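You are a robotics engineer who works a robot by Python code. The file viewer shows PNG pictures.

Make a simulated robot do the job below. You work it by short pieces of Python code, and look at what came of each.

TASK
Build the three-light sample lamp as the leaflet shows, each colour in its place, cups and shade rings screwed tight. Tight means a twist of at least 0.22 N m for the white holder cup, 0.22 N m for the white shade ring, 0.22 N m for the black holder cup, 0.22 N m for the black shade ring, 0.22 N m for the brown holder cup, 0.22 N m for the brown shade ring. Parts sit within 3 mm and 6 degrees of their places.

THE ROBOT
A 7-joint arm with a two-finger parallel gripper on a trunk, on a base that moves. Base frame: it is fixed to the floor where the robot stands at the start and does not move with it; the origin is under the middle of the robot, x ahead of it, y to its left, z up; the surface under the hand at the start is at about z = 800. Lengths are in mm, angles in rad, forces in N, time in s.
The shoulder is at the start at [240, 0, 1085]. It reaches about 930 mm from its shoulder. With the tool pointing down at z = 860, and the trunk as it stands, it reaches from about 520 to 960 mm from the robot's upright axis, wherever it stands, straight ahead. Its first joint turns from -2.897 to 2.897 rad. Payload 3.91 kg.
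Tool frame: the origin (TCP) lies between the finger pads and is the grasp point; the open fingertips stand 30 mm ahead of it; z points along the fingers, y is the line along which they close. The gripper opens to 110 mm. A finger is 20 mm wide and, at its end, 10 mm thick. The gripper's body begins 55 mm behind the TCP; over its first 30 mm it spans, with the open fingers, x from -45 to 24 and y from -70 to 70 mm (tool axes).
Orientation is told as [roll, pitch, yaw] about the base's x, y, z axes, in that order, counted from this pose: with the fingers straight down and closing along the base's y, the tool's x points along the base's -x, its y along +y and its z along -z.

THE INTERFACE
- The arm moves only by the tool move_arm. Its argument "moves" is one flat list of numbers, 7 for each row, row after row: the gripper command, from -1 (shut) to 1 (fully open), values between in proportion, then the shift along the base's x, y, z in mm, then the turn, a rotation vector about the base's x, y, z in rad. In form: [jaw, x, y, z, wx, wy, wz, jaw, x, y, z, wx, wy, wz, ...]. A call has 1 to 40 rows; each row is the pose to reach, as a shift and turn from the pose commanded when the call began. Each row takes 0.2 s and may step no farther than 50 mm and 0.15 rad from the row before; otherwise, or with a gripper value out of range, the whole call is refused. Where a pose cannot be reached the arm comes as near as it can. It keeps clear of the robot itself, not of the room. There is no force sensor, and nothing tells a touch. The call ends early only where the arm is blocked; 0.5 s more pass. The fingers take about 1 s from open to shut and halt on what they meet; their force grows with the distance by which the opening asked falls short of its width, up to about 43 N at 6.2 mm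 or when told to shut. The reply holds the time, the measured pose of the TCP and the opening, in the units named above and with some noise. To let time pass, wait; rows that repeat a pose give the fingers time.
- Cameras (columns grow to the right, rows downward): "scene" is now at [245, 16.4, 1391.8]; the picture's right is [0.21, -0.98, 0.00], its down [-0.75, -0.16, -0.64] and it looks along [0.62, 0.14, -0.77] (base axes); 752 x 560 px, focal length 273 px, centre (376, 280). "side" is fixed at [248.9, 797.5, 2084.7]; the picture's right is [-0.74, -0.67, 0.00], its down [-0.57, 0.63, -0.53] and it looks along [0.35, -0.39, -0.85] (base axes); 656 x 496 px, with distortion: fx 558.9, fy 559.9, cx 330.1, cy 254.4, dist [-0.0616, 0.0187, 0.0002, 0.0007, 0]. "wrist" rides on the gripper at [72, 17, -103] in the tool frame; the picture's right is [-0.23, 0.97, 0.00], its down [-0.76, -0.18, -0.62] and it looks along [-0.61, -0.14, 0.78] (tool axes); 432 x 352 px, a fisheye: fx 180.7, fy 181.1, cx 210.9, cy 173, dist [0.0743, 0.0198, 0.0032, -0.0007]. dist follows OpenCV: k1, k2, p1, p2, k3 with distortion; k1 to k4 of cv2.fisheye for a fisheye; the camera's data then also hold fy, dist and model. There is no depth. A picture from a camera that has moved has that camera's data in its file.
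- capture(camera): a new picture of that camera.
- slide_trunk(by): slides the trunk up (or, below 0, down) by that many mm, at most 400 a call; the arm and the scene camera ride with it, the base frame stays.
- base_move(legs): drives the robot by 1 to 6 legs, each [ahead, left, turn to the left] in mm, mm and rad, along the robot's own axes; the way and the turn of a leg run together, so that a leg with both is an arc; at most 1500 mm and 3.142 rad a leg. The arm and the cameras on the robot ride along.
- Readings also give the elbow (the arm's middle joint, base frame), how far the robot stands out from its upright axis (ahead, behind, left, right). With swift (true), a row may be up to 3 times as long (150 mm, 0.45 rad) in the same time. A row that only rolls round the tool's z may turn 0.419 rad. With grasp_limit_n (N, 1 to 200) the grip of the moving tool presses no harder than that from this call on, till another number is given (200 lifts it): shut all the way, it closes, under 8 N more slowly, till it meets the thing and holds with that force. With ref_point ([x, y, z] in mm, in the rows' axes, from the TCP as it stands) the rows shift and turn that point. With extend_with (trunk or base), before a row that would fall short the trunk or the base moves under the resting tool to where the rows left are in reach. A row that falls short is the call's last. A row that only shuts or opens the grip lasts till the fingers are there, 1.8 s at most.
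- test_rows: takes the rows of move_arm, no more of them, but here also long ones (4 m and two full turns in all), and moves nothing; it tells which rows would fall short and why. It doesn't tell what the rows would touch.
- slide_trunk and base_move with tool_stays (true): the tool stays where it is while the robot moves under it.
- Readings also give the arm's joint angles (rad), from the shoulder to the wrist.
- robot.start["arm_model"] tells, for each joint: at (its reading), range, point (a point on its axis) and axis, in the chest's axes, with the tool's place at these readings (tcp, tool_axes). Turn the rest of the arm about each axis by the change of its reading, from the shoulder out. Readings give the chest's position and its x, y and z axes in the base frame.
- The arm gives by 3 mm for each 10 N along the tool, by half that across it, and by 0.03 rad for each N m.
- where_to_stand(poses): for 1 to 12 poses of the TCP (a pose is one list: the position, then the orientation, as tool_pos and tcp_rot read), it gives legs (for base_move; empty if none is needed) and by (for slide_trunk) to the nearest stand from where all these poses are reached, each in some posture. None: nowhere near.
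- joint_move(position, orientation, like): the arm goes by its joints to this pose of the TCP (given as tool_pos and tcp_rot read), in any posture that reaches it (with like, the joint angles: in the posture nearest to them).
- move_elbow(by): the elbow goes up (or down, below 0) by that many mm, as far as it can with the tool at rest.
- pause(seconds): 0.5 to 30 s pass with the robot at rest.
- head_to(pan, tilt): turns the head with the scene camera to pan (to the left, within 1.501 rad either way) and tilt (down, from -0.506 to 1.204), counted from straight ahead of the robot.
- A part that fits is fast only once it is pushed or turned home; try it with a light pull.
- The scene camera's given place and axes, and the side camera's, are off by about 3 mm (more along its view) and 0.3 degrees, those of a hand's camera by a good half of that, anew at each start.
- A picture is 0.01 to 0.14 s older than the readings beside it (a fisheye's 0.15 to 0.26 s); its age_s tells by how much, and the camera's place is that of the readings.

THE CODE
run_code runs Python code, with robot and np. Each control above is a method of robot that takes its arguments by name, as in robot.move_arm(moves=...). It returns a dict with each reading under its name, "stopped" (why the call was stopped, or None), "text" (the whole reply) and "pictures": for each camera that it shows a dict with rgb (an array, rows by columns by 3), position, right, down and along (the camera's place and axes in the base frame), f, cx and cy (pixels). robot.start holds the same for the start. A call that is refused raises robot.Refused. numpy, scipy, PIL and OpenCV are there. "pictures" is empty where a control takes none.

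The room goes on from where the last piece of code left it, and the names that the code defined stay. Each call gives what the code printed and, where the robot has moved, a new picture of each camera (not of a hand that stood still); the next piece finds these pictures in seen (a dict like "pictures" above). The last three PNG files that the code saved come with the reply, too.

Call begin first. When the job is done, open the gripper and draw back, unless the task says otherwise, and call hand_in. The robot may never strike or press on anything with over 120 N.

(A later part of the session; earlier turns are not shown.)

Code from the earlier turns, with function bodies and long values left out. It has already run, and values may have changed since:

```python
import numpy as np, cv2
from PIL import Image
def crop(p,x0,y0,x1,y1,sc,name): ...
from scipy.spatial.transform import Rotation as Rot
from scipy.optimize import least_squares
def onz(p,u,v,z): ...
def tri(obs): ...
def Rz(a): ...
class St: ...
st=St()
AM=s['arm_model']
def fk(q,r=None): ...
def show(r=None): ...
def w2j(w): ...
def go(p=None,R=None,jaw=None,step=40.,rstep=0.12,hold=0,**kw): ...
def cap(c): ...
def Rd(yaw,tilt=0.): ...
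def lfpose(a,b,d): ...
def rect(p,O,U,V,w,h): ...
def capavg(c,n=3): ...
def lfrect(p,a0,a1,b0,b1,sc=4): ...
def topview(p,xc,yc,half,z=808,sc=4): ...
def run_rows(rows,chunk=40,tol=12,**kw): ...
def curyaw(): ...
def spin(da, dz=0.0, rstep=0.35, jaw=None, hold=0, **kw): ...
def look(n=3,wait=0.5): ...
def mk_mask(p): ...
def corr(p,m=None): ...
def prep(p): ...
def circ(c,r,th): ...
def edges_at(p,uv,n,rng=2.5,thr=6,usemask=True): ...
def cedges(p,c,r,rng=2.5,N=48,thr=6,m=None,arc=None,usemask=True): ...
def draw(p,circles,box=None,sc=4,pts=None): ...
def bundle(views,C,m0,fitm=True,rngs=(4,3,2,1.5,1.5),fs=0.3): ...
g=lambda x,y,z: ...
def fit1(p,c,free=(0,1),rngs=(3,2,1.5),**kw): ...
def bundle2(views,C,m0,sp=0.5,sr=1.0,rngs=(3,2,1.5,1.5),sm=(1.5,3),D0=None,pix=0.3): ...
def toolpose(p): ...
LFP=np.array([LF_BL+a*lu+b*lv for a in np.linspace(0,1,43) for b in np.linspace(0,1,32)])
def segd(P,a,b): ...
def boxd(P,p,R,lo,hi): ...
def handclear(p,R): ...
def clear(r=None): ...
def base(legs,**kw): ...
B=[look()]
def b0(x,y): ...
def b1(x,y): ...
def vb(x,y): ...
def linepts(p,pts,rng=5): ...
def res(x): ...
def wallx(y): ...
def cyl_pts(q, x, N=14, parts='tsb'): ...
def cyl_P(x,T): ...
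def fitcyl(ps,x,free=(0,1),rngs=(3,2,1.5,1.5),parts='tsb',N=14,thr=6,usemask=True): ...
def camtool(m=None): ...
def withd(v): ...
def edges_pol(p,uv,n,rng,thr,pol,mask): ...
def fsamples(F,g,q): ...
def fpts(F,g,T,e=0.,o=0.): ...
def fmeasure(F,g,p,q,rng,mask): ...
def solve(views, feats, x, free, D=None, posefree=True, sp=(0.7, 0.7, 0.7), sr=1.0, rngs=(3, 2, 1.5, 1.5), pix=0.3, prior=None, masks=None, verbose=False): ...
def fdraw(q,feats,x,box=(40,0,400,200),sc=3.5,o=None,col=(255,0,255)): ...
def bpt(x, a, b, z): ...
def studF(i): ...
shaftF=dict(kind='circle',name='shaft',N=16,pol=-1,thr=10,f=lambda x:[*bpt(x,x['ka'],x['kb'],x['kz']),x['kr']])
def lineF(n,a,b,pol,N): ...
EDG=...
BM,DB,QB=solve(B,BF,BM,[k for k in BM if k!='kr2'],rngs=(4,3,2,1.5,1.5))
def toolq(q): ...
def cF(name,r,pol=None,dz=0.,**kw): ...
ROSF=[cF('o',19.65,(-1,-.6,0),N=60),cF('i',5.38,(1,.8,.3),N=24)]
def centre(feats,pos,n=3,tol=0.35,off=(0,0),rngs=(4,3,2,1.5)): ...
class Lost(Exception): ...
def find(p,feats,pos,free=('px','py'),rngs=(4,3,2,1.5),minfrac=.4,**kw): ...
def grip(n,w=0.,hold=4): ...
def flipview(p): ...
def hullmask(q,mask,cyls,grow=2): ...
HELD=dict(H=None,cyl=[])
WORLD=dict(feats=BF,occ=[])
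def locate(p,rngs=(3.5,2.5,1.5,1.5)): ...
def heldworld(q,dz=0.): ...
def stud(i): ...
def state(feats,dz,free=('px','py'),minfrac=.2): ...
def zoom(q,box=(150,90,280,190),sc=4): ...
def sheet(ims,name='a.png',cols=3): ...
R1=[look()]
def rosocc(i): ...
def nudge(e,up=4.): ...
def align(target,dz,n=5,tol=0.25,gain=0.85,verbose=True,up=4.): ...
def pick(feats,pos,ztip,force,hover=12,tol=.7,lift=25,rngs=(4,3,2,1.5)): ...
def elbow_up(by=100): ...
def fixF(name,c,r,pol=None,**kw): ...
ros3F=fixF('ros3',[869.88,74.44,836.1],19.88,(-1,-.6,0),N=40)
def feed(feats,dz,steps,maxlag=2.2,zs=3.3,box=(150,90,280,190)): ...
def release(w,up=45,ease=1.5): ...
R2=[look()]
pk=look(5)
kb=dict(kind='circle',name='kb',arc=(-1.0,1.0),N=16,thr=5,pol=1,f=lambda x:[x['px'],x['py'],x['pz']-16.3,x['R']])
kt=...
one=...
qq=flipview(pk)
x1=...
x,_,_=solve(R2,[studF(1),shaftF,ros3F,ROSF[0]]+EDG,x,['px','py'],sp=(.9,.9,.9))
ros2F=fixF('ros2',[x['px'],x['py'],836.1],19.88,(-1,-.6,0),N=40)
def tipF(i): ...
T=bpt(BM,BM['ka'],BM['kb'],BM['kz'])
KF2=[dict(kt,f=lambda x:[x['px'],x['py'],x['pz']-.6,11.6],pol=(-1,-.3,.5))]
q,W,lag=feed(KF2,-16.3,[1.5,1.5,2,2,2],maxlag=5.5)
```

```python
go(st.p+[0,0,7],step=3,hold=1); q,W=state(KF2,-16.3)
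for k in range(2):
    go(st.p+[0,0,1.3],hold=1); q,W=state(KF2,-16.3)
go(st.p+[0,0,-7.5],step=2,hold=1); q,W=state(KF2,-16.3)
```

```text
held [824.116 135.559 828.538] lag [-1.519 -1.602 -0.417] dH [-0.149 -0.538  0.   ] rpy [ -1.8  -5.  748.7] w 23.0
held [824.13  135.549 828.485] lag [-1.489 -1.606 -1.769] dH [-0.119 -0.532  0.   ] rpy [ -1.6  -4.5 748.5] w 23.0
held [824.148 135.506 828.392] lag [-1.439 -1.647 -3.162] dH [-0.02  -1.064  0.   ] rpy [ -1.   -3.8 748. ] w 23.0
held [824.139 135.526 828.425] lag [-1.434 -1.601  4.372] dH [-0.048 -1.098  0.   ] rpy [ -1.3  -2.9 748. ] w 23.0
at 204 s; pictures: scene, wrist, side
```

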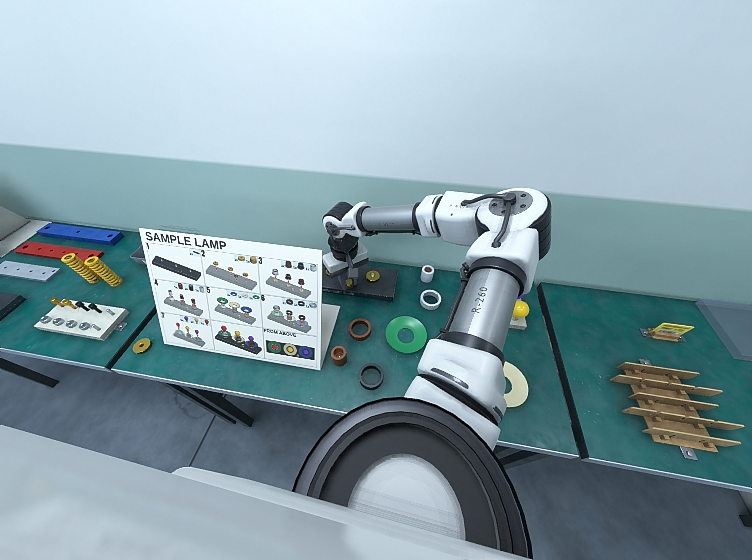

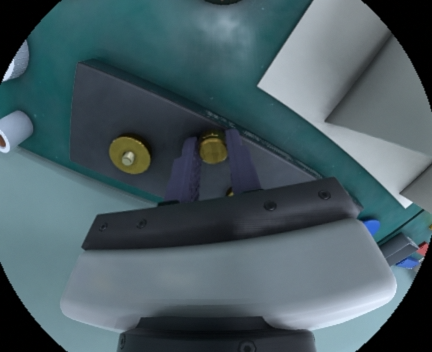

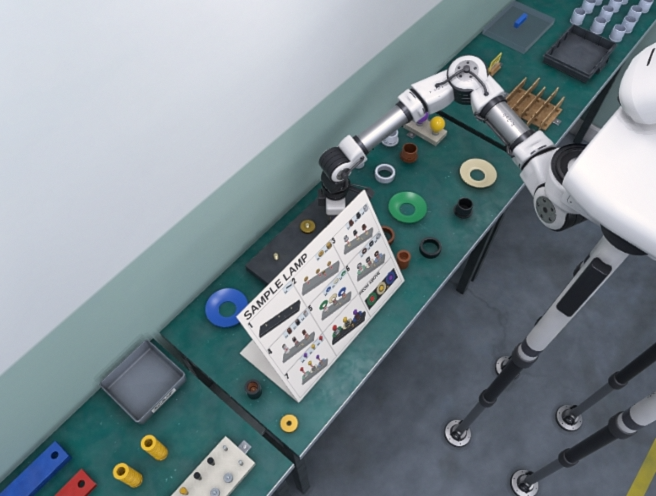

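```python
release(45,up=45,ease=4.5); R3=[look()]
go([835,60,930]); go([780,0,1000],Rd(0)); go([700,0,1160]); show(); print(clear())
LIM=np.array(AM['range'])
def fakeR(bx,by,h=0.,z=1164.): 
    C=Rz(h); return {'chest axes':C.T,'chest position':np.array([bx,by,0])+C@np.array([141,0,z])}
def ik(p,R,rr,ez,q0=None):
    q0=np.array([.3,1.8,-1.9,1.6,-1.3,1.2,-2]) if q0 is None else np.array(q0)
    def res(q):
        P,Rq=fk(q,rr); return np.r_[P[7]-p,200*Rot.from_matrix(Rq@R.T).as_rotvec(),.05*(P[3][2]-ez)]
    sol=least_squares(res,np.clip(q0,LIM[:,0]+.02,LIM[:,1]-.02),bounds=(LIM[:,0],LIM[:,1]))
    P,_=fk(sol.x,rr); return sol.x,P,np.linalg.norm(sol.fun[:6])
p=np.array([862.5,323,858.])
for bx,by in[(110,-57),(135,-57),(135,-120),(135,50),(135,200),(135,350),(135,500)]:
    o=[]
    for ez in(1170,1220,1270,1320):
        q_,P,err=ik(p,Rd(0),fakeR(bx,by),ez); o.append((round(P[3][2]),round(segd(LFP,P[3],P[5])-58),round(segd(LFP,P[1],P[3])-65),round(err)))
    print(bx,by,o)
```

```text
t 210.9 pos [700.5, 0.6, 1159.0] rot [-0.002, 0.002, -0.003] w 45.1 q [1.012, 1.957, -1.152, 2.117, -1.023, 1.7, -1.922] elb [550.7, -322.5, 1300.8] stop None
{'upper': 354, 'fore': 268, 'hand': (98, 204), 'elbwall': 361}
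110 -57 [(1170, 12, 102, 0), (1220, 29, 119, 0), (1251, 35, 135, 0), (1252, 35, 135, 0)]
135 -57 [(1170, 23, 111, 0), (1220, 39, 126, 0), (1267, 45, 146, 0), (1268, 45, 146, 0)]
135 -120 [(1170, 15, 104, 0), (1220, 29, 119, 0), (1232, 31, 124, 0), (1233, 31, 125, 0)]
135 50 [(1170, 24, 109, 0), (1220, 42, 125, 0), (1270, 52, 145, 0), (1306, 55, 165, 0)]
135 200 [(1170, 7, 95, 0), (1220, 30, 115, 0), (1270, 46, 140, 0), (1320, 55, 172, 0)]
135 350 [(1170, -11, 97, 0), (1220, 12, 120, 0), (1270, 31, 152, 0), (1320, 46, 186, 0)]
135 500 [(1170, -21, 138, 0), (1220, 0, 154, 0), (1270, 19, 177, 0), (1320, 38, 201, 0)]
at 211 s; pictures: scene, wrist, side
```

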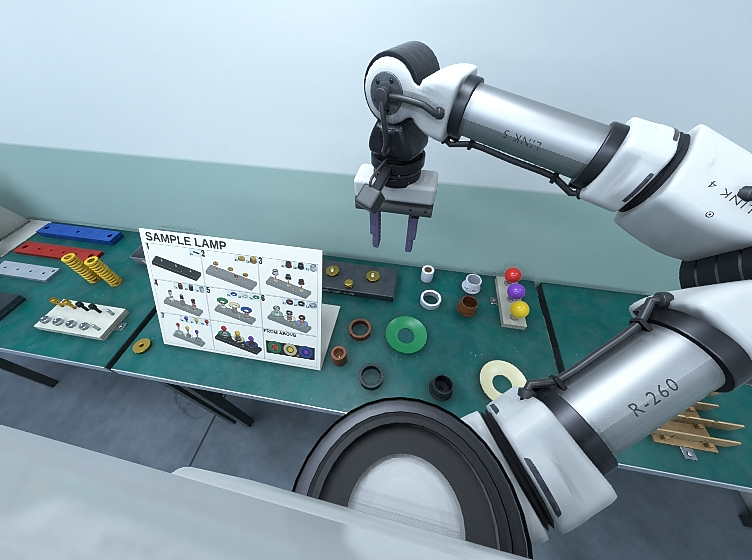

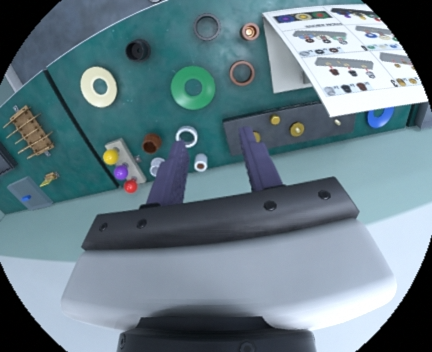

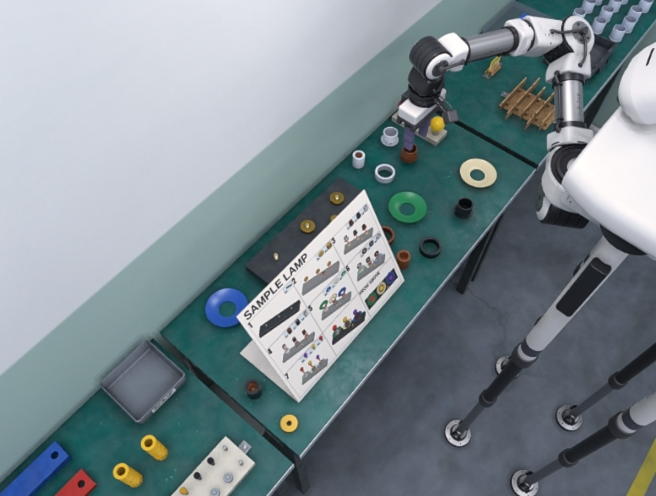

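```python
base([[-130,0,0],[0,640,0]]); show(); print(clear())
go([560,680,1050],Rd(0),jaw=1.); L=[look()]; print(clear())
go([570,700,960],Rd(-0.8)); L.append(look()); print(clear()); show()
crop(L[0],40,0,400,240,3.5,'a.png');crop(L[1],40,0,400,240,3.5,'b.png')
```

```text
base [-16.0, 584.1, -0.001] None
t 217.2 pos [570.9, 647.5, 1159.0] rot [-0.001, 0.004, 0.005] w 45.1 q [1.011, 1.955, -1.154, 2.115, -1.023, 1.7, -1.922] elb [419.7, 324.9, 1302.0] stop None
{'upper': 308, 'fore': 266, 'hand': (139, 307), 'elbwall': 462}
{'upper': 259, 'fore': 196, 'hand': (105, 317), 'elbwall': 428}
{'upper': 230, 'fore': 143, 'hand': (116, 290), 'elbwall': 399}
t 221.1 pos [568.8, 698.7, 960.2] rot [-0.001, -0.001, -0.801] w 110.2 q [0.81, 1.869, -1.674, 2.271, -1.401, 1.304, -0.916] elb [484.9, 357.2, 1256.5] stop None
at 221 s; pictures: scene, wrist, side, a.png, b.png
```

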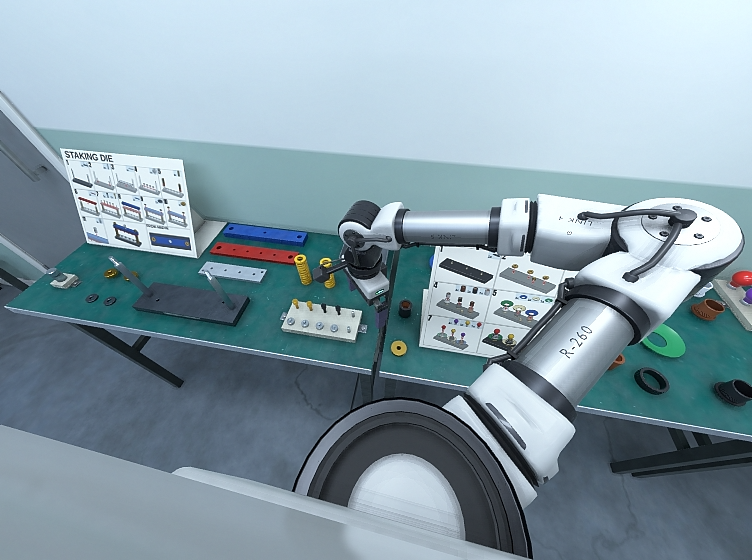

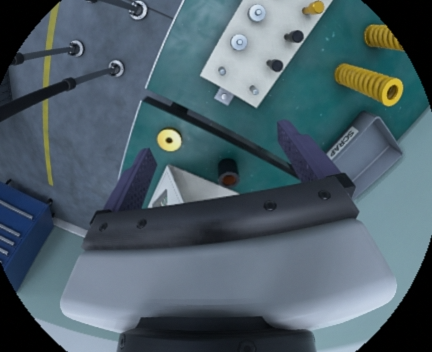

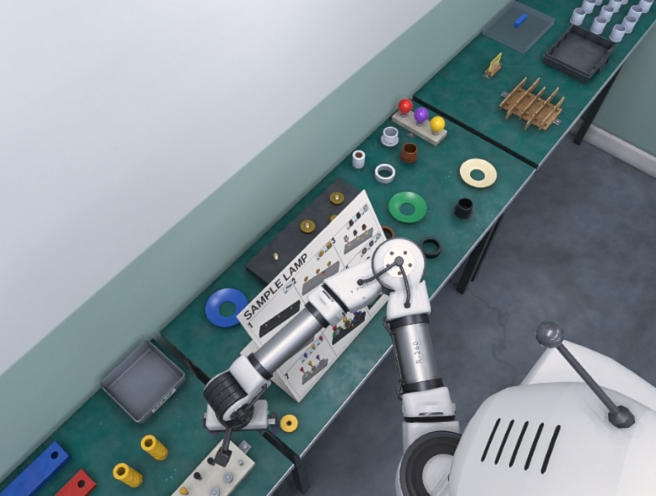

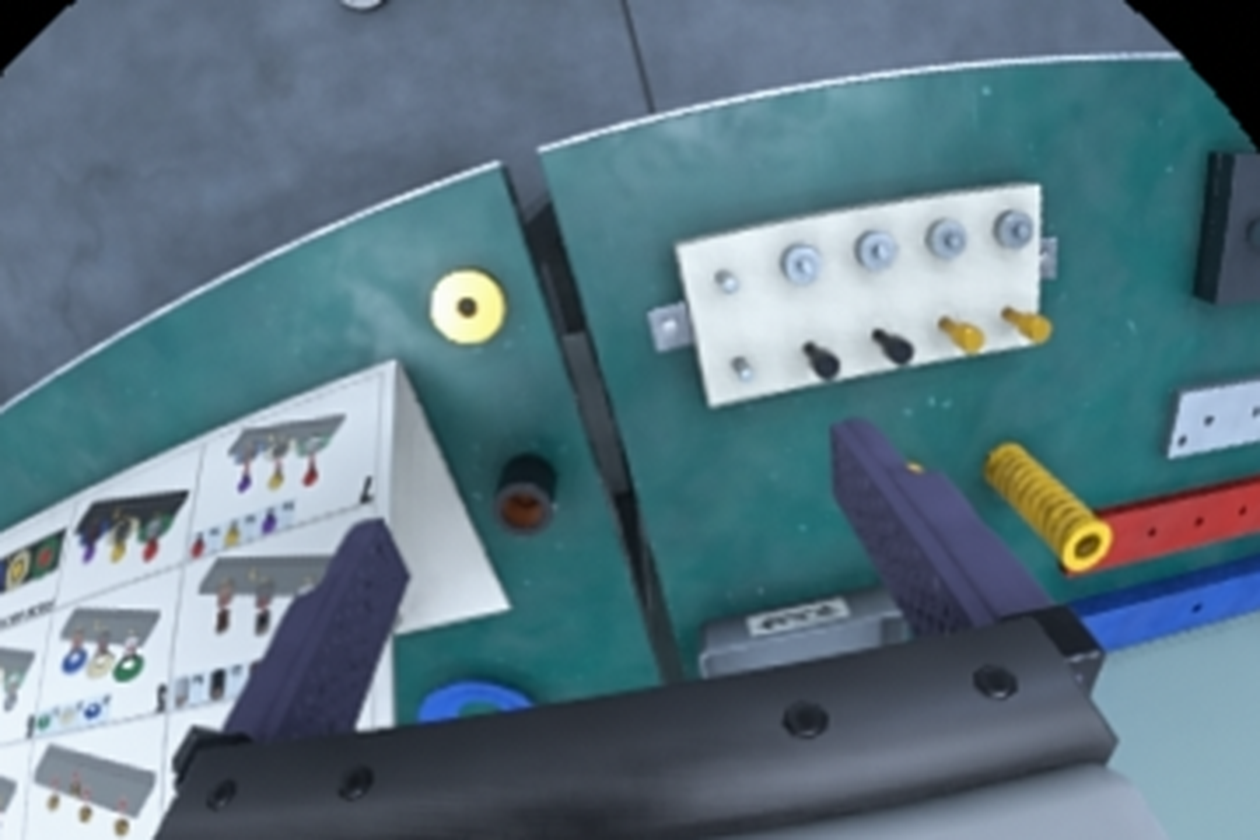

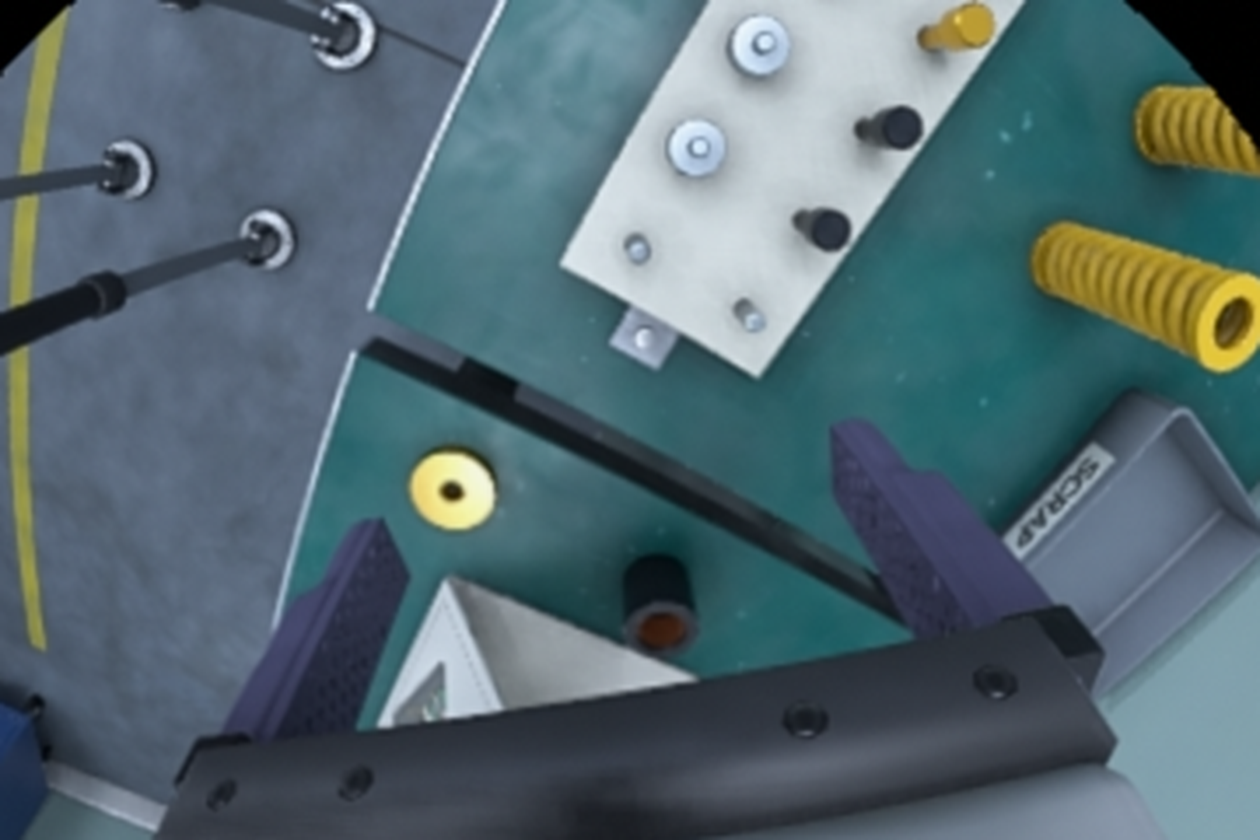

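```python
def l0(x,y):return (corr(L[0]),40+x/3.5-.5,y/3.5-.5)
def l1(x,y):return (corr(L[1]),40+x/3.5-.5,y/3.5-.5)
for n,o in dict(ros=[l0(467,306),l1(453,491)],ins=[l0(524,508),l1(661,628)],lfBL=[l0(395,361),l1(450,577)]).items(): print(n,*tri(o))
print('lf back',onz(*l0(509,608),801), onz(*l0(467,306),808.4),onz(*l1(453,491),808.4),onz(*l0(524,508),840.5),onz(*l1(661,628),840.5))
Pr=(onz(*l0(467,306),808.4)+onz(*l1(453,491),808.4))/2
print(handclear(np.array([Pr[0],Pr[1],832]),Rd(-.8)))
q_,P,err=ik(np.array([Pr[0],Pr[1],832]),Rd(-.8),st.last,1200,st.last['joint angles']); print(q_,err,segd(LFP,P[3],P[5])-58)
```

```text
ros [541.591 610.472 805.07 ] [0.4, 0.4]
ins [653.565 612.88  837.454] [0.1, 0.1]
lfBL [561.257 556.906 796.112] [0.2, 0.2]
lf back [749.303 567.806 801.   ] [540.683 611.44  808.4  ] [541.792 612.288 808.4  ] [651.805 613.705 840.5  ] [652.022 614.887 840.5  ]
(30, 322)
[ 0.989  1.75  -2.031  2.354 -1.774  1.121 -0.97 ] 2.4370564066344677e-13 78.09479640853081
at 221 s; pictures: none, as the robot has not moved
```

```python
go([545,615,900],Rd(-.8),jaw=w2j(60)); print(clear())
H,x,q=pick(ROSF,Pr,802.3,20); print(clear())
sheet([fdraw(q,ROSF,x,(160,100,270,190),5)])
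```

```text
{'upper': 268, 'fore': 107, 'hand': (55, 317), 'elbwall': 459}
part [541.026 611.587 808.4  ] tip [542.103 615.001 819.337] err [ -1.077  -3.414 -10.937] {'o': (60, 0.11), 'i': (24, 0.14)}
part [541.493 610.967 808.4  ] tip [540.626 611.106 819.964] err [  0.867  -0.139 -11.564] {'o': (60, 0.12), 'i': (24, 0.15)}
part [542.001 611.267 808.4  ] tip [541.773 610.044 818.901] err [  0.228   1.224 -10.501] {'o': (60, 0.14), 'i': (24, 0.18)}
before grip [ -1.19    1.781 -22.835] tip 801.248814724914 801.6
t 229.9 pos [542.0, 609.5, 831.7] rot [0.003, 0.0, -0.801] w 38.1 q [1.011, 1.726, -2.019, 2.353, -1.785, 1.143, -0.984] elb [437.8, 299.4, 1193.1] stop None
('px', 'py', 'pz') [ -2.168   0.455 -21.474] {'o': (33, 0.09), 'i': (24, 0.38)}
('px', 'py') [ -1.431   0.347 -22.835] {'o': (33, 0.22), 'i': (24, 0.37)}
{'upper': 254, 'fore': 88, 'hand': (37, 321), 'elbwall': 455}
at 231 s; pictures: scene, wrist, side, a.png
```

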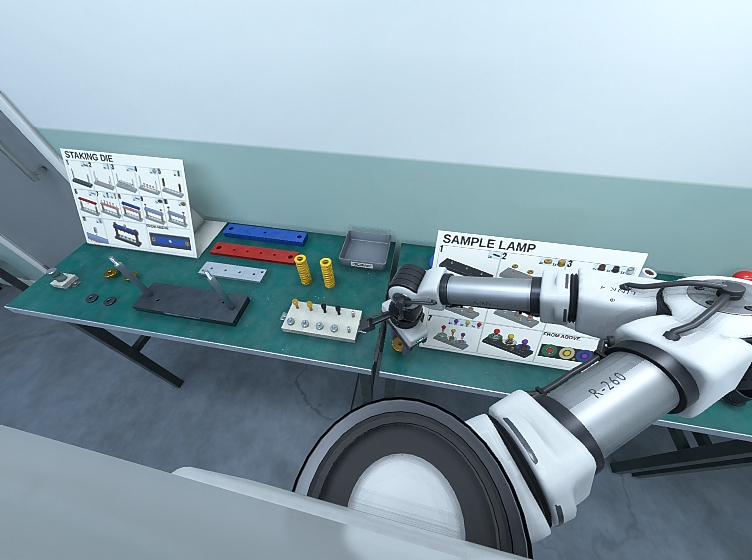

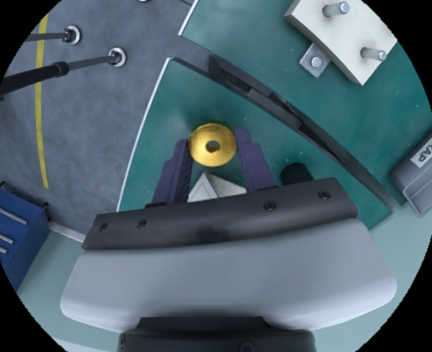

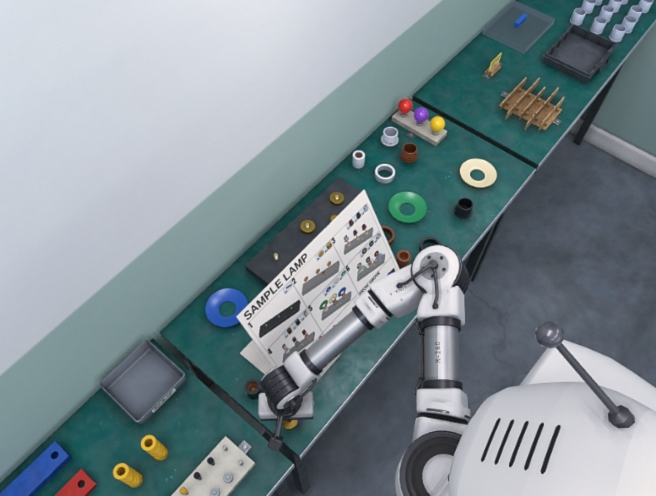

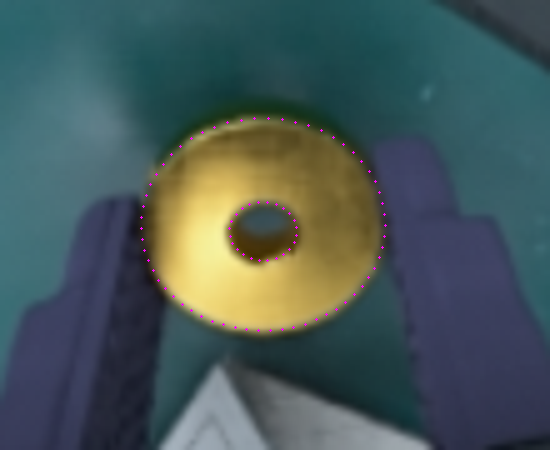

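```python
HELD.update(H=np.array([-1.35,.45,-22.9]),cyl=[(0,-8,20,20)])
go([545,620,950]); go([570,640,1170],Rd(0)); print(clear())
base([[0,-525,0],[145,0,0]]); show(); print(clear())
go([850,70,1170]); go([862,70,960]); print(clear()); elbow_up(80); print(clear())
go([864,200,940]); print(clear())
go([864,323,930]); print(clear()); show()
```

```text
{'upper': 308, 'fore': 273, 'hand': (144, 310), 'elbwall': 466}
base [123.4, 69.3, -0.001] None
t 240.3 pos [711.5, 116.7, 1167.3] rot [0.001, -0.001, -0.003] w 38.1 q [1.028, 1.937, -1.119, 2.115, -1.021, 1.733, -1.923] elb [556.6, -202.5, 1295.4] stop None
{'upper': 297, 'fore': 242, 'hand': (65, 189), 'elbwall': 346}
{'upper': 265, 'fore': 121, 'hand': (49, 42), 'elbwall': 292}
elbow [608.7, -176.7, 1256.3] None
{'upper': 277, 'fore': 123, 'hand': (50, 41), 'elbwall': 294}
{'upper': 215, 'fore': 74, 'hand': (37, 34), 'elbwall': 226}
{'upper': 138, 'fore': 64, 'hand': (42, 29), 'elbwall': 185}
t 246.6 pos [863.6, 322.7, 928.1] rot [0.001, -0.003, -0.003] w 38.1 q [0.255, 1.791, -1.852, 1.546, -1.339, 1.302, -1.911] elb [714.8, 6.8, 1221.1] stop None
at 247 s; pictures: scene, wrist, side
```

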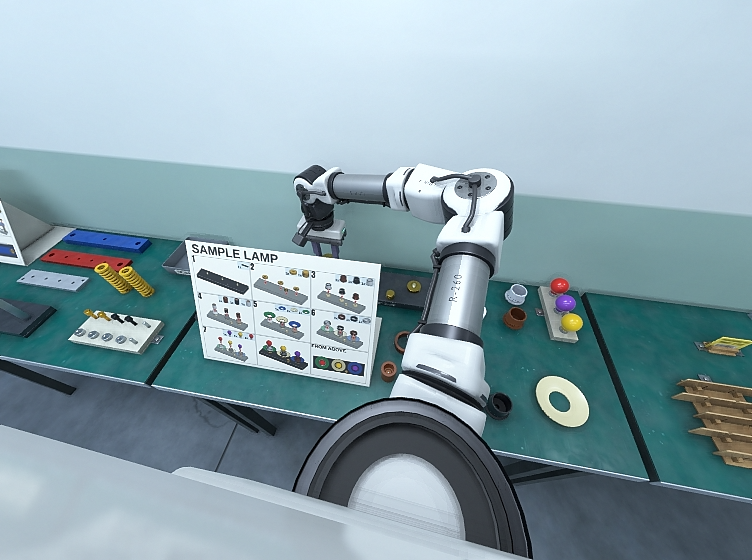

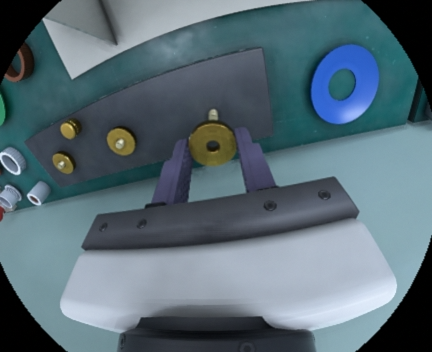

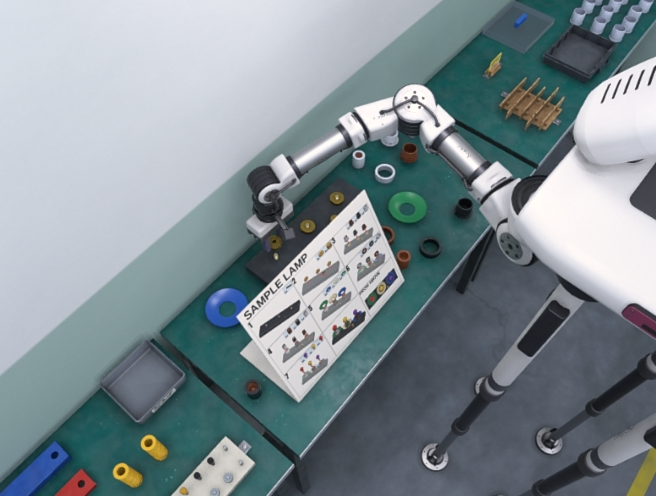

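```python
elbow_up(100); print(clear())
NV=[look()]
go([864,255,900]); print(clear()); NV.append(look())
go([864,275,900],Rd(-1.2)); print(clear()); NV.append(look())
go([864,323,935]); NV.append(look())
go([864,345,935],Rd(0.7)); print(clear()); NV.append(look())
go([864,323,915],Rd(0)); print(clear()); show()
sheet([v['rgb'][:220] for v in NV])
```

```text
elbow [681.0, 71.9, 1320.3] None
{'upper': 188, 'fore': 87, 'hand': (42, 29), 'elbwall': 213}
{'upper': 194, 'fore': 65, 'hand': (44, 34), 'elbwall': 210}
{'upper': 170, 'fore': 58, 'hand': (75, 15), 'elbwall': 197}
{'upper': 124, 'fore': 65, 'hand': (38, 15), 'elbwall': 181}
{'upper': 135, 'fore': 57, 'hand': (43, 28), 'elbwall': 184}
t 259.5 pos [863.9, 323.1, 916.0] rot [-0.002, -0.001, -0.002] w 38.1 q [0.246, 1.794, -1.888, 1.546, -1.33, 1.267, -1.915] elb [714.7, 7.8, 1219.0] stop None
at 260 s; pictures: scene, wrist, side, a.png
```

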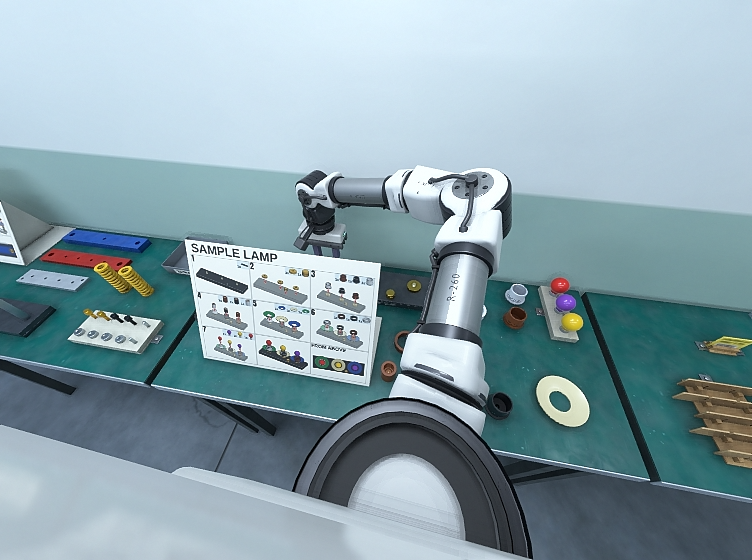

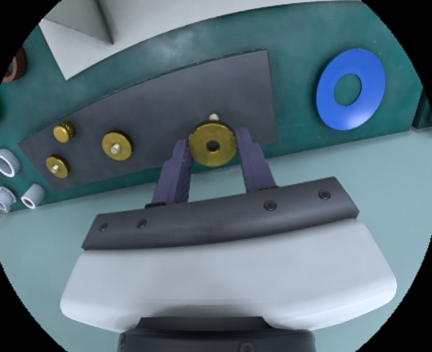

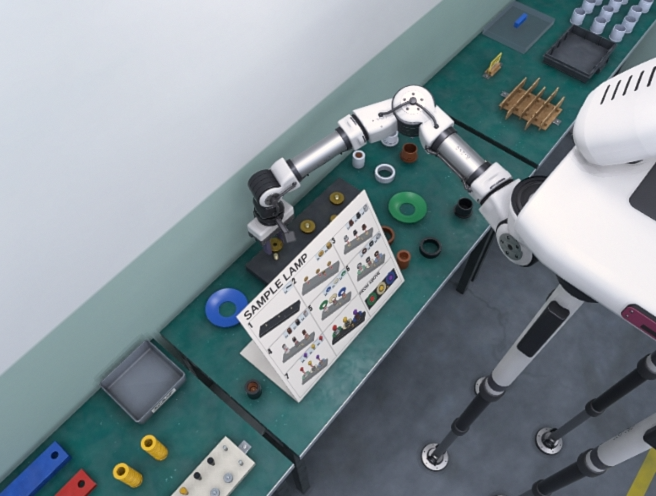

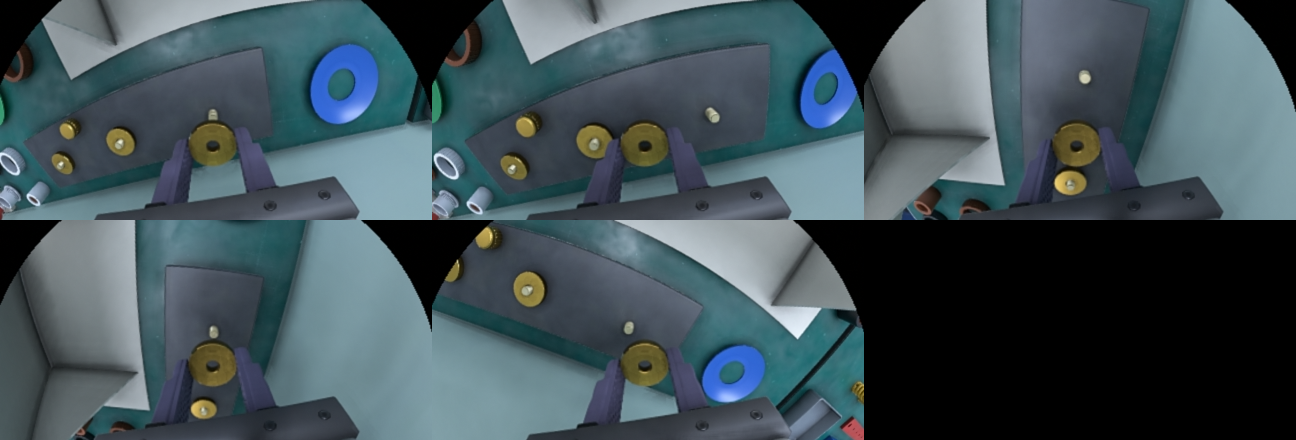

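```python
_fm=fmeasure
def fmeasure(F,g,p,q,rng,mask):
    if 'stages' in F and p.get('stage',99) not in F['stages']: return [],[],[]
    return _fm(F,g,p,q,rng,mask)
for p in B: p['stage']=0
for p in R1: p['stage']=1
for p in R2: p['stage']=2
for p in R3+NV: p['stage']=3
def lineF2(n,a,b,pol,N,z,thr=2.5): return dict(kind='line',name=n,N=N,pol=pol,thr=thr,f=lambda x:[*bpt(x,*a(x),x[z]),*bpt(x,*b(x),x[z])])
X=dict(BM,zf=825.,zk=825.,zr=825.,zl=825.,hl2=BM['hl'],zo=2.,lx=766.5,ly=148.5,la=-41.,lz=802.,bx=861.,by=503.,bz=812.4,br=53.6,bz2=802.5,br2=22.5,r3x=869.88,r3y=74.44,r2x=865.5,r2y=198.5,rz=836.1,rr=19.88,o1x=0.,o1y=0.)
EDG=[lineF2('front',lambda x:(x['hl2'],x['bf']),lambda x:(-x['hl'],x['bf']),(-1,-.7,-.9),60,'zf'),
     lineF2('back',lambda x:(-x['hl'],x['bb']),lambda x:(x['hl2'],x['bb']),(-1,.3,0),60,'zk'),
     lineF2('right',lambda x:(-x['hl'],x['bf']),lambda x:(-x['hl'],x['bb']),(-1,0,-.3),20,'zr'),
     lineF2('left',lambda x:(x['hl2'],x['bb']),lambda x:(x['hl2'],x['bf']),(-1,0,-.3),20,'zl')]
footF=dict(kind='line',name='foot',N=50,pol=-1,thr=12,f=lambda x:[x['lx'],x['ly'],x['lz'],x['lx']+x['la']*.418,x['ly']+418,x['lz']])
X['ly2']=149.
footR=dict(kind='line',name='footR',N=14,pol=-1,thr=12,f=lambda x:[x['lx']-80,x['ly2']+x['la']*.08,x['lz'],x['lx'],x['ly2'],x['lz']])
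blueF=[dict(kind='circle',name='blue',N=40,pol=(-.2,0,-1),thr=10,f=lambda x:[x['bx'],x['by'],x['bz'],x['br']]),dict(kind='circle',name='bluei',N=24,pol=(.2,0,1),thr=10,f=lambda x:[x['bx'],x['by'],x['bz2'],x['br2']])]
def rosF(i): return dict(kind='circle',name='ros%d'%i,N=40,pol=(-1,-.6,0),f=lambda x:[x['r%dx'%i],x['r%dy'%i],x['rz'],x['rr']])
X.update(bx=float(onz(corr(NV[0]),341.5,82,802.5)[0]),by=float(onz(corr(NV[0]),341.5,82,802.5)[1])); print(X['bx'],X['by'])
FE=[dict(studF(1),stages=(0,1,2,3)),dict(studF(2),stages=(0,1)),dict(studF(3),stages=(0,)),dict(shaftF,stages=(0,1,2)),dict(tipF(2),stages=(2,3)),dict(tipF(3),stages=(1,2,3)),dict(rosF(3),stages=(1,2,3)),dict(rosF(2),stages=(2,3)),footF,footR]+blueF+EDG
AV=B[1:]+R1[:3]+R2+R3+NV
mks=[]
for p in AV:
    prep(p); m=p['mask']
    if any(p is v for v in NV): H=HELD['H']; m=hullmask(flipview(p),m,[(H[0],H[1],H[2],H[2]-8,20,20)])
    mks.append(m)
import time; t0=time.time()
fr=[k for k in X if k not in('kr2','zb','ly','o1x','o1y')]
X,DA,QA=solve(AV,FE,X,fr,rngs=(3,2,1.5),masks=mks,sp=(.8,.8,.8))
print(time.time()-t0,{k:round(float(v),2) for k,v in X.items()}); print(solve.info)
print([bpt(X,(2-i)*X['sp'],0,X['zs']) for i in(1,2,3)],[stud(i) for i in(1,2,3)])
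Image.fromarray(fdraw(QA[-4],FE,X,(0,0,432,220),3)).save('a.png')
```

```text
858.4528598582747 506.3550054034172
129.30573749542236 {'x': 866.49, 'y': 199.44, 'a': 29.41, 'sp': 124.86, 'zb': 824.89, 'zs': 842.24, 'rs': 4.8, 'hl': 193.89, 'bf': -59.16, 'bb': 48.49, 'ka': -62.34, 'kb': -44.1, 'kz': 836.7, 'kr': 2.25, 'kr2': 3.0, 'zo': 1.18, 'zf': 822.6, 'zk': 824.66, 'zr': 826.18, 'zl': 826.94, 'hl2': 192.24, 'lx': 767.28, 'ly': 148.5, 'la': -37.67, 'lz': 800.63, 'bx': 861.49, 'by': 506.72, 'bz': 810.51, 'br': 54.28, 'bz2': 799.96, 'br2': 22.72, 'r3x': 870.52, 'r3y': 74.32, 'r2x': 866.02, 'r2y': 199.04, 'rz': 835.12, 'rr': 20.02, 'o1x': 0.0, 'o1y': 0.0, 'ly2': 148.13}
{'s1': (419, 0.16), 's2': (388, 0.16), 's3': (252, 0.17), 'shaft': (192, 0.14), 'foot': (423, 0.08), 'footR': (144, 0.08), 'blue': (160, 0.11), 'bluei': (110, 0.08), 'front': (766, 0.12), 'back': (604, 0.18), 'right': (213, 0.22), 'left': (136, 0.19), 't3': (91, 0.15), 'ros3': (258, 0.11), 't2': (81, 0.14), 'ros2': (206, 0.11)}
[array([862.82 , 324.246, 842.242]), array([866.492, 199.445, 842.242]), array([870.164,  74.644, 842.242])] [array([862.573, 323.236, 842.629]), array([866.169, 198.998, 842.629]), array([869.766,  74.76 , 842.629])]
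at 260 s; pictures: a.png
```

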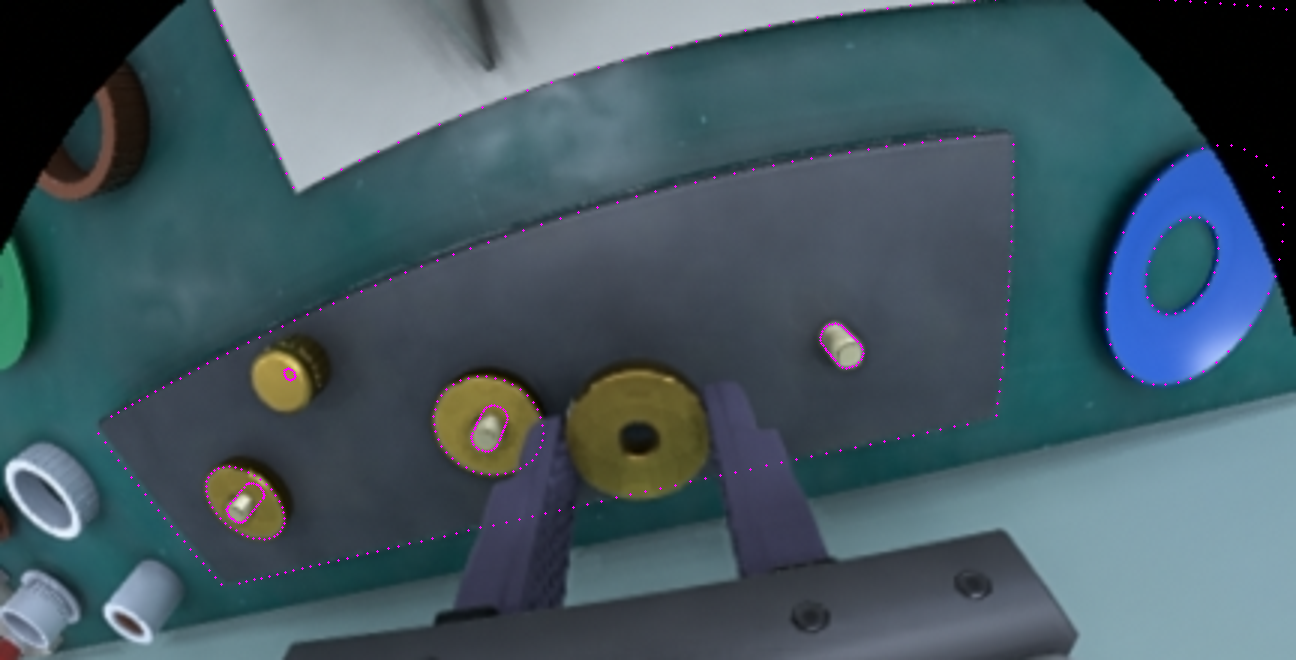

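```python
BM=dict(X)
ROSF=[cF('o',20.0,(-1,-.6,0),N=60),cF('i',5.38,(1,.8,.3),N=24)]
for v in NV[:3]:
    print(find(flipview(v),ROSF[:1],[-.8,.5,-23.9],free=('px','py','pz'),minfrac=.2)[0],find(flipview(v),ROSF[:1],[-.8,.5,-23.9],minfrac=.2)[0])
H=np.mean([find(flipview(v),ROSF[:1],[-.8,.5,-23.9],minfrac=.2)[0] for v in NV],0); HELD['H']=H; print(H)
WORLD['feats']=[studF(1),tipF(2),tipF(3),rosF(2),rosF(3),footF,footR]+blueF+EDG
T=stud(1)
go([T[0]+3,T[1],T[2]+32+3.5],step=15,hold=1); print(clear())
q,W,e=align(T,-8,n=5,tol=.35)
q,W,lag=feed(ROSF[:1],-8,[W[2]-841.5,2.5,5,5,4]); print(clear())
```

```text
[ -0.421   0.258 -24.596] [ -0.706   0.327 -23.9  ]
[ -0.752   0.353 -23.745] [ -0.665   0.343 -23.9  ]
[ -0.836   0.145 -23.701] [ -0.73    0.134 -23.9  ]
[ -0.723   0.275 -23.9  ]
{'upper': 120, 'fore': 39, 'hand': (61, 26), 'elbwall': 181}
 held [863.728 323.799 845.77 ] err [-0.908  0.447] rpy [-2.  -1.5 -2.7] sd [0.131 0.121 0.078] {'t2': (14, 0.28), 't3': (14, 0.56), 'ros2': (40, 0.16), 'ros3': (40, 0.19), 'foot': (26, 0.13), 'footR': (6, 0.19), 'blue': (31, 0.13), 'bluei': (24, 0.11), 'front': (58, 0.12), 'back': (42, 0.14), 'right': (19, 0.14), 'left': (20, 0.39)}
 held [862.484 324.738 845.51 ] err [ 0.336 -0.492] rpy [-2.4  0.1 -3. ] sd [0.129 0.116 0.078] 
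 held [862.497 324.596 845.472] err [ 0.323 -0.35 ] rpy [-2.3  0.3 -2.9] sd [0.129 0.119 0.078] 
 held [862.681 323.531 845.428] err [0.139 0.715] rpy [-2.3 -0.8 -2.9] sd [0.131 0.123 0.078] 
 held [862.571 324.445 846.358] err [ 0.249 -0.199] rpy [-2.   0.3 -2.7] sd [0.13  0.121 0.076] 
held [862.579 324.426 846.407] lag [-2.42  -0.304  0.566] dH [-0.017  0.057  0.   ] rpy [-2.   0.1 -2.6] w 38.1
held [862.442 324.39  840.901] lag [-2.586 -0.335 -0.082] dH [-0.027  0.072  0.   ] rpy [-2.2 -0.8 -3. ] w 38.1
held [862.452 324.332 838.295] lag [-2.567 -0.401 -0.189] dH [-0.03   0.065  0.   ] rpy [-1.9 -0.5 -3.1] w 38.1
held [862.624 324.323 832.618] lag [-2.399 -0.403 -0.866] dH [-0.016  0.061  0.   ] rpy [-2.2 -0.6 -2.9] w 38.1
held [862.736 324.327 827.992] lag [-2.333 -0.403 -0.491] dH [0.013 0.089 0.   ] rpy [-2.1 -2.  -3.2] w 38.1
held [862.722 324.35  827.983] lag [-2.366 -0.375  3.501] dH [0.002 0.025 0.   ] rpy [-2.2 -2.6 -3.4] w 38.1
  resistance 2.9
{'upper': 112, 'fore': 28, 'hand': (68, 29), 'elbwall': 179}
at 273 s; pictures: scene, wrist, side, a.png
```

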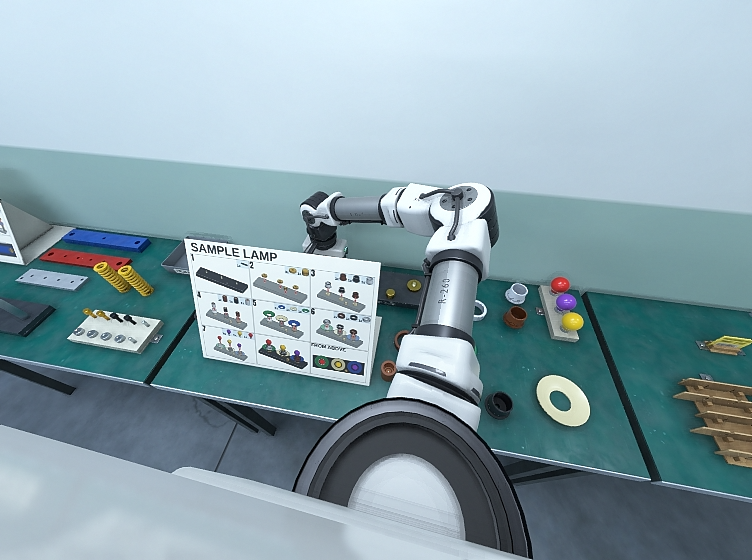

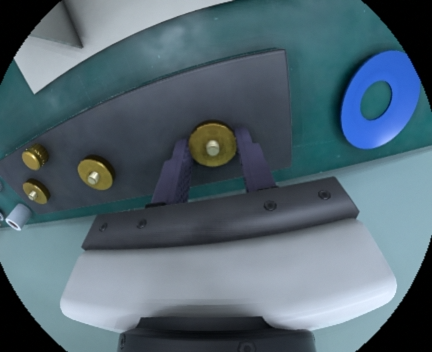

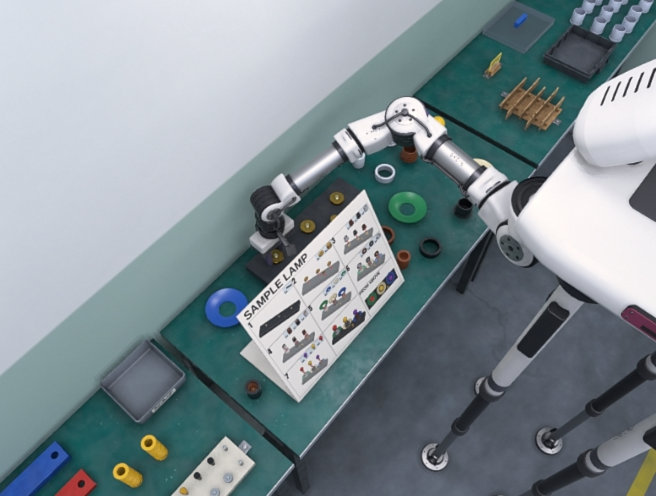

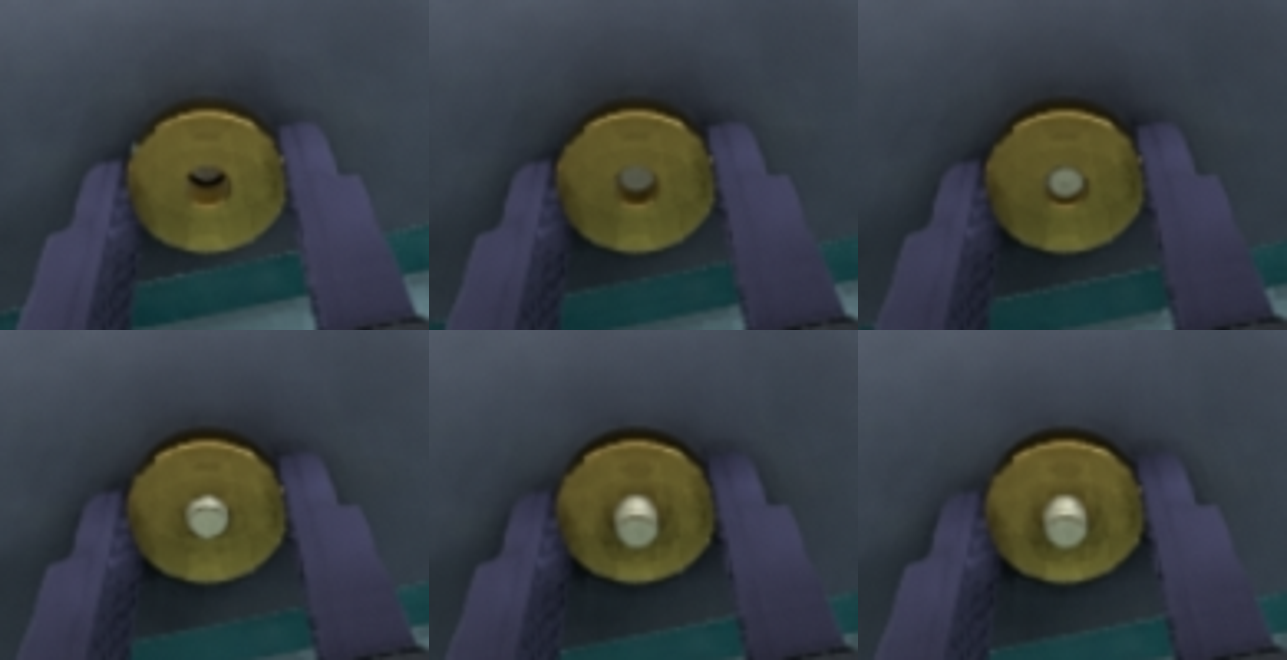

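```python
go(st.p+[0,0,-2.5],hold=1); q,W=state(ROSF[:1],-8)
go(st.p+[0,0,7],step=3,hold=1); q,W=state(ROSF[:1],-8)
go(st.p+[0,0,2.6],hold=1); q,W=state(ROSF[:1],-8)
go(st.p+[0,0,-7],step=2,hold=1); q,W=state(ROSF[:1],-8)
release(60,up=50,ease=3.5); R4=[look()]; print(clear())
x,_,_=solve(R4,[tipF(1),tipF(2),rosF(2),rosF(3),footF,rosF(1)]+blueF+EDG,dict(BM,r1x=862.7,r1y=324.3),['r1x','r1y'],sp=(.9,.9,.9)); print(x['r1x'],x['r1y'],solve.info); BM=x
WORLD['feats']=[tipF(1),tipF(2),tipF(3),rosF(1),rosF(2),rosF(3),footF,footR]+blueF+EDG
```

```text
held [862.728 324.321 827.972] lag [-2.388 -0.462  5.99 ] dH [0.033 0.024 0.   ] rpy [-0.4 -3.5 -3.4] w 38.1
held [862.45  324.039 828.905] lag [-2.604 -0.714 -0.078] dH [0.033 0.039 0.   ] rpy [-1.3 -1.6 -3.2] w 38.1
held [862.475 324.068 831.346] lag [-2.521 -0.648 -0.238] dH [0.022 0.033 0.   ] rpy [-2.5  0.2 -3.3] w 38.1
held [862.631 324.21  827.932] lag [-2.396 -0.526  3.349] dH [0.049 0.064 0.   ] rpy [-1.9 -0.7 -3.3] w 38.1
{'upper': 132, 'fore': 56, 'hand': (44, 28), 'elbwall': 184}
863.3508554396774 323.9367345709041 {'t1': (14, 0.22), 't2': (14, 0.19), 'ros2': (40, 0.14), 'ros3': (40, 0.16), 'foot': (32, 0.09), 'ros1': (40, 0.18), 'blue': (40, 0.12), 'bluei': (24, 0.07), 'front': (58, 0.17), 'back': (43, 0.2), 'right': (20, 0.16), 'left': (17, 0.21)}
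at 282 s; pictures: scene, wrist, side
```

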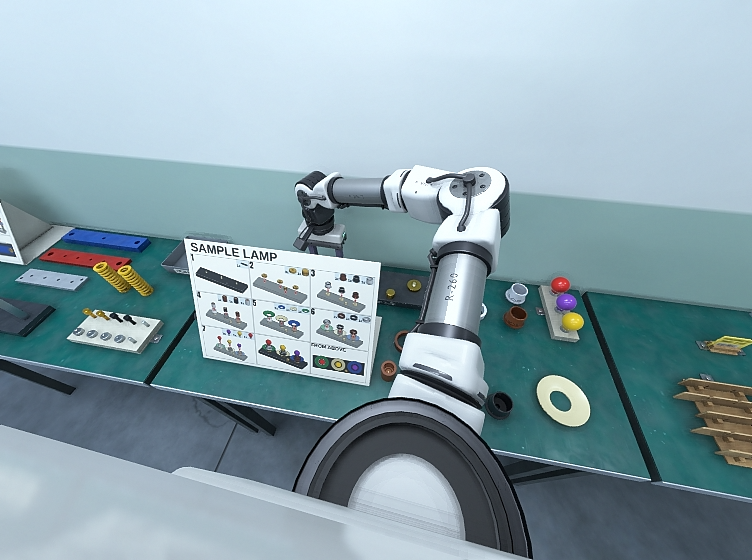

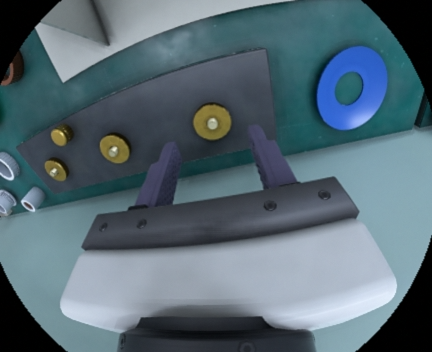

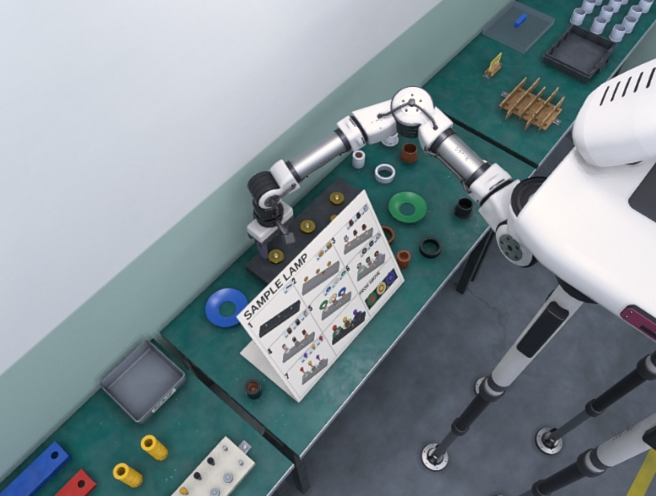

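```python
go([863,300,935]); go([860,60,945]); print(clear())
go([830,-205,935],Rd(0),jaw=1.); CV=[look()]; print(clear()); show()
go([835,-190,915],Rd(-1.3)); CV.append(look()); print(clear())
go([865,-205,915],Rd(-.6)); CV.append(look()); print(clear())
go([880,-205,915],Rd(0.2)); CV.append(look()); print(clear()); show()
sheet([zoom(v,(110,40,330,200),2.9) for v in CV],cols=2)
```

```text
{'upper': 279, 'fore': 119, 'hand': (54, 46), 'elbwall': 297}
{'upper': 301, 'fore': 316, 'hand': (292, 87), 'elbwall': 425}
t 286.6 pos [826.5, -205.5, 932.5] rot [0.002, -0.001, 0.001] w 110.0 q [1.309, 1.847, -1.874, 1.667, -1.311, 1.25, -2.873] elb [486.4, -266.1, 1240.6] stop None
{'upper': 299, 'fore': 299, 'hand': (253, 65), 'elbwall': 402}
{'upper': 298, 'fore': 318, 'hand': (273, 35), 'elbwall': 385}
clock: 293.6
tool_pos: [877.9, -205.1, 915.7]
tcp_rot: [-0.002, -0.007, 0.119]
width: 110.0
joint angles: [1.21, 1.635, -1.703, 1.475, -1.496, 1.442, -3.009]
elbow: [522.1, -262.2, 1164.0]
out of reach, approached as far as the arm can: row 7 (row 7: joint 7 at its end (1 is at the shoulder); short by 1.0 mm and 0.087 rad)
joints allow a turn about the tool's z of: [6.283, 0.0]
trunk travel left (down, up): [-667.0, 16.0]
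robot x, y, heading: [123.9, 69.3, -0.001]
stands out: [802.0, 340.0, 340.0, 388.0]
chest position: [262.5, 64.9, 1144.3]
chest axes: [[1.0, -0.0037, 0.0003], [0.0037, 1.0, -0.0004], [-0.0003, 0.0004, 1.0]]
head pan, tilt: [0.216, 0.876]
Traceback (most recent call last):
  File "code53", line 6, in <module>
    go([880,-205,915],Rd(0.2)); CV.append(look()); print(clear()); show()
    ~~^^^^^^^^^^^^^^^^^^^^^^^^
  File "code4", line 29, in go
    return run_rows(rows,**kw)
  File "code8", line 11, in run_rows
    print(r['text']); sync(r); raise Short(str(r['stopped'])+' ep %.1f er %.3f'%(ep,er))
                               ^^^^^^^^^^^^^^^^^^^^^^^^^^^^^^^^^^^^^^^^^^^^^^^^^^^^^^^^^
Short: None ep 2.2 er 0.081
at 294 s; pictures: scene, wrist, side
```

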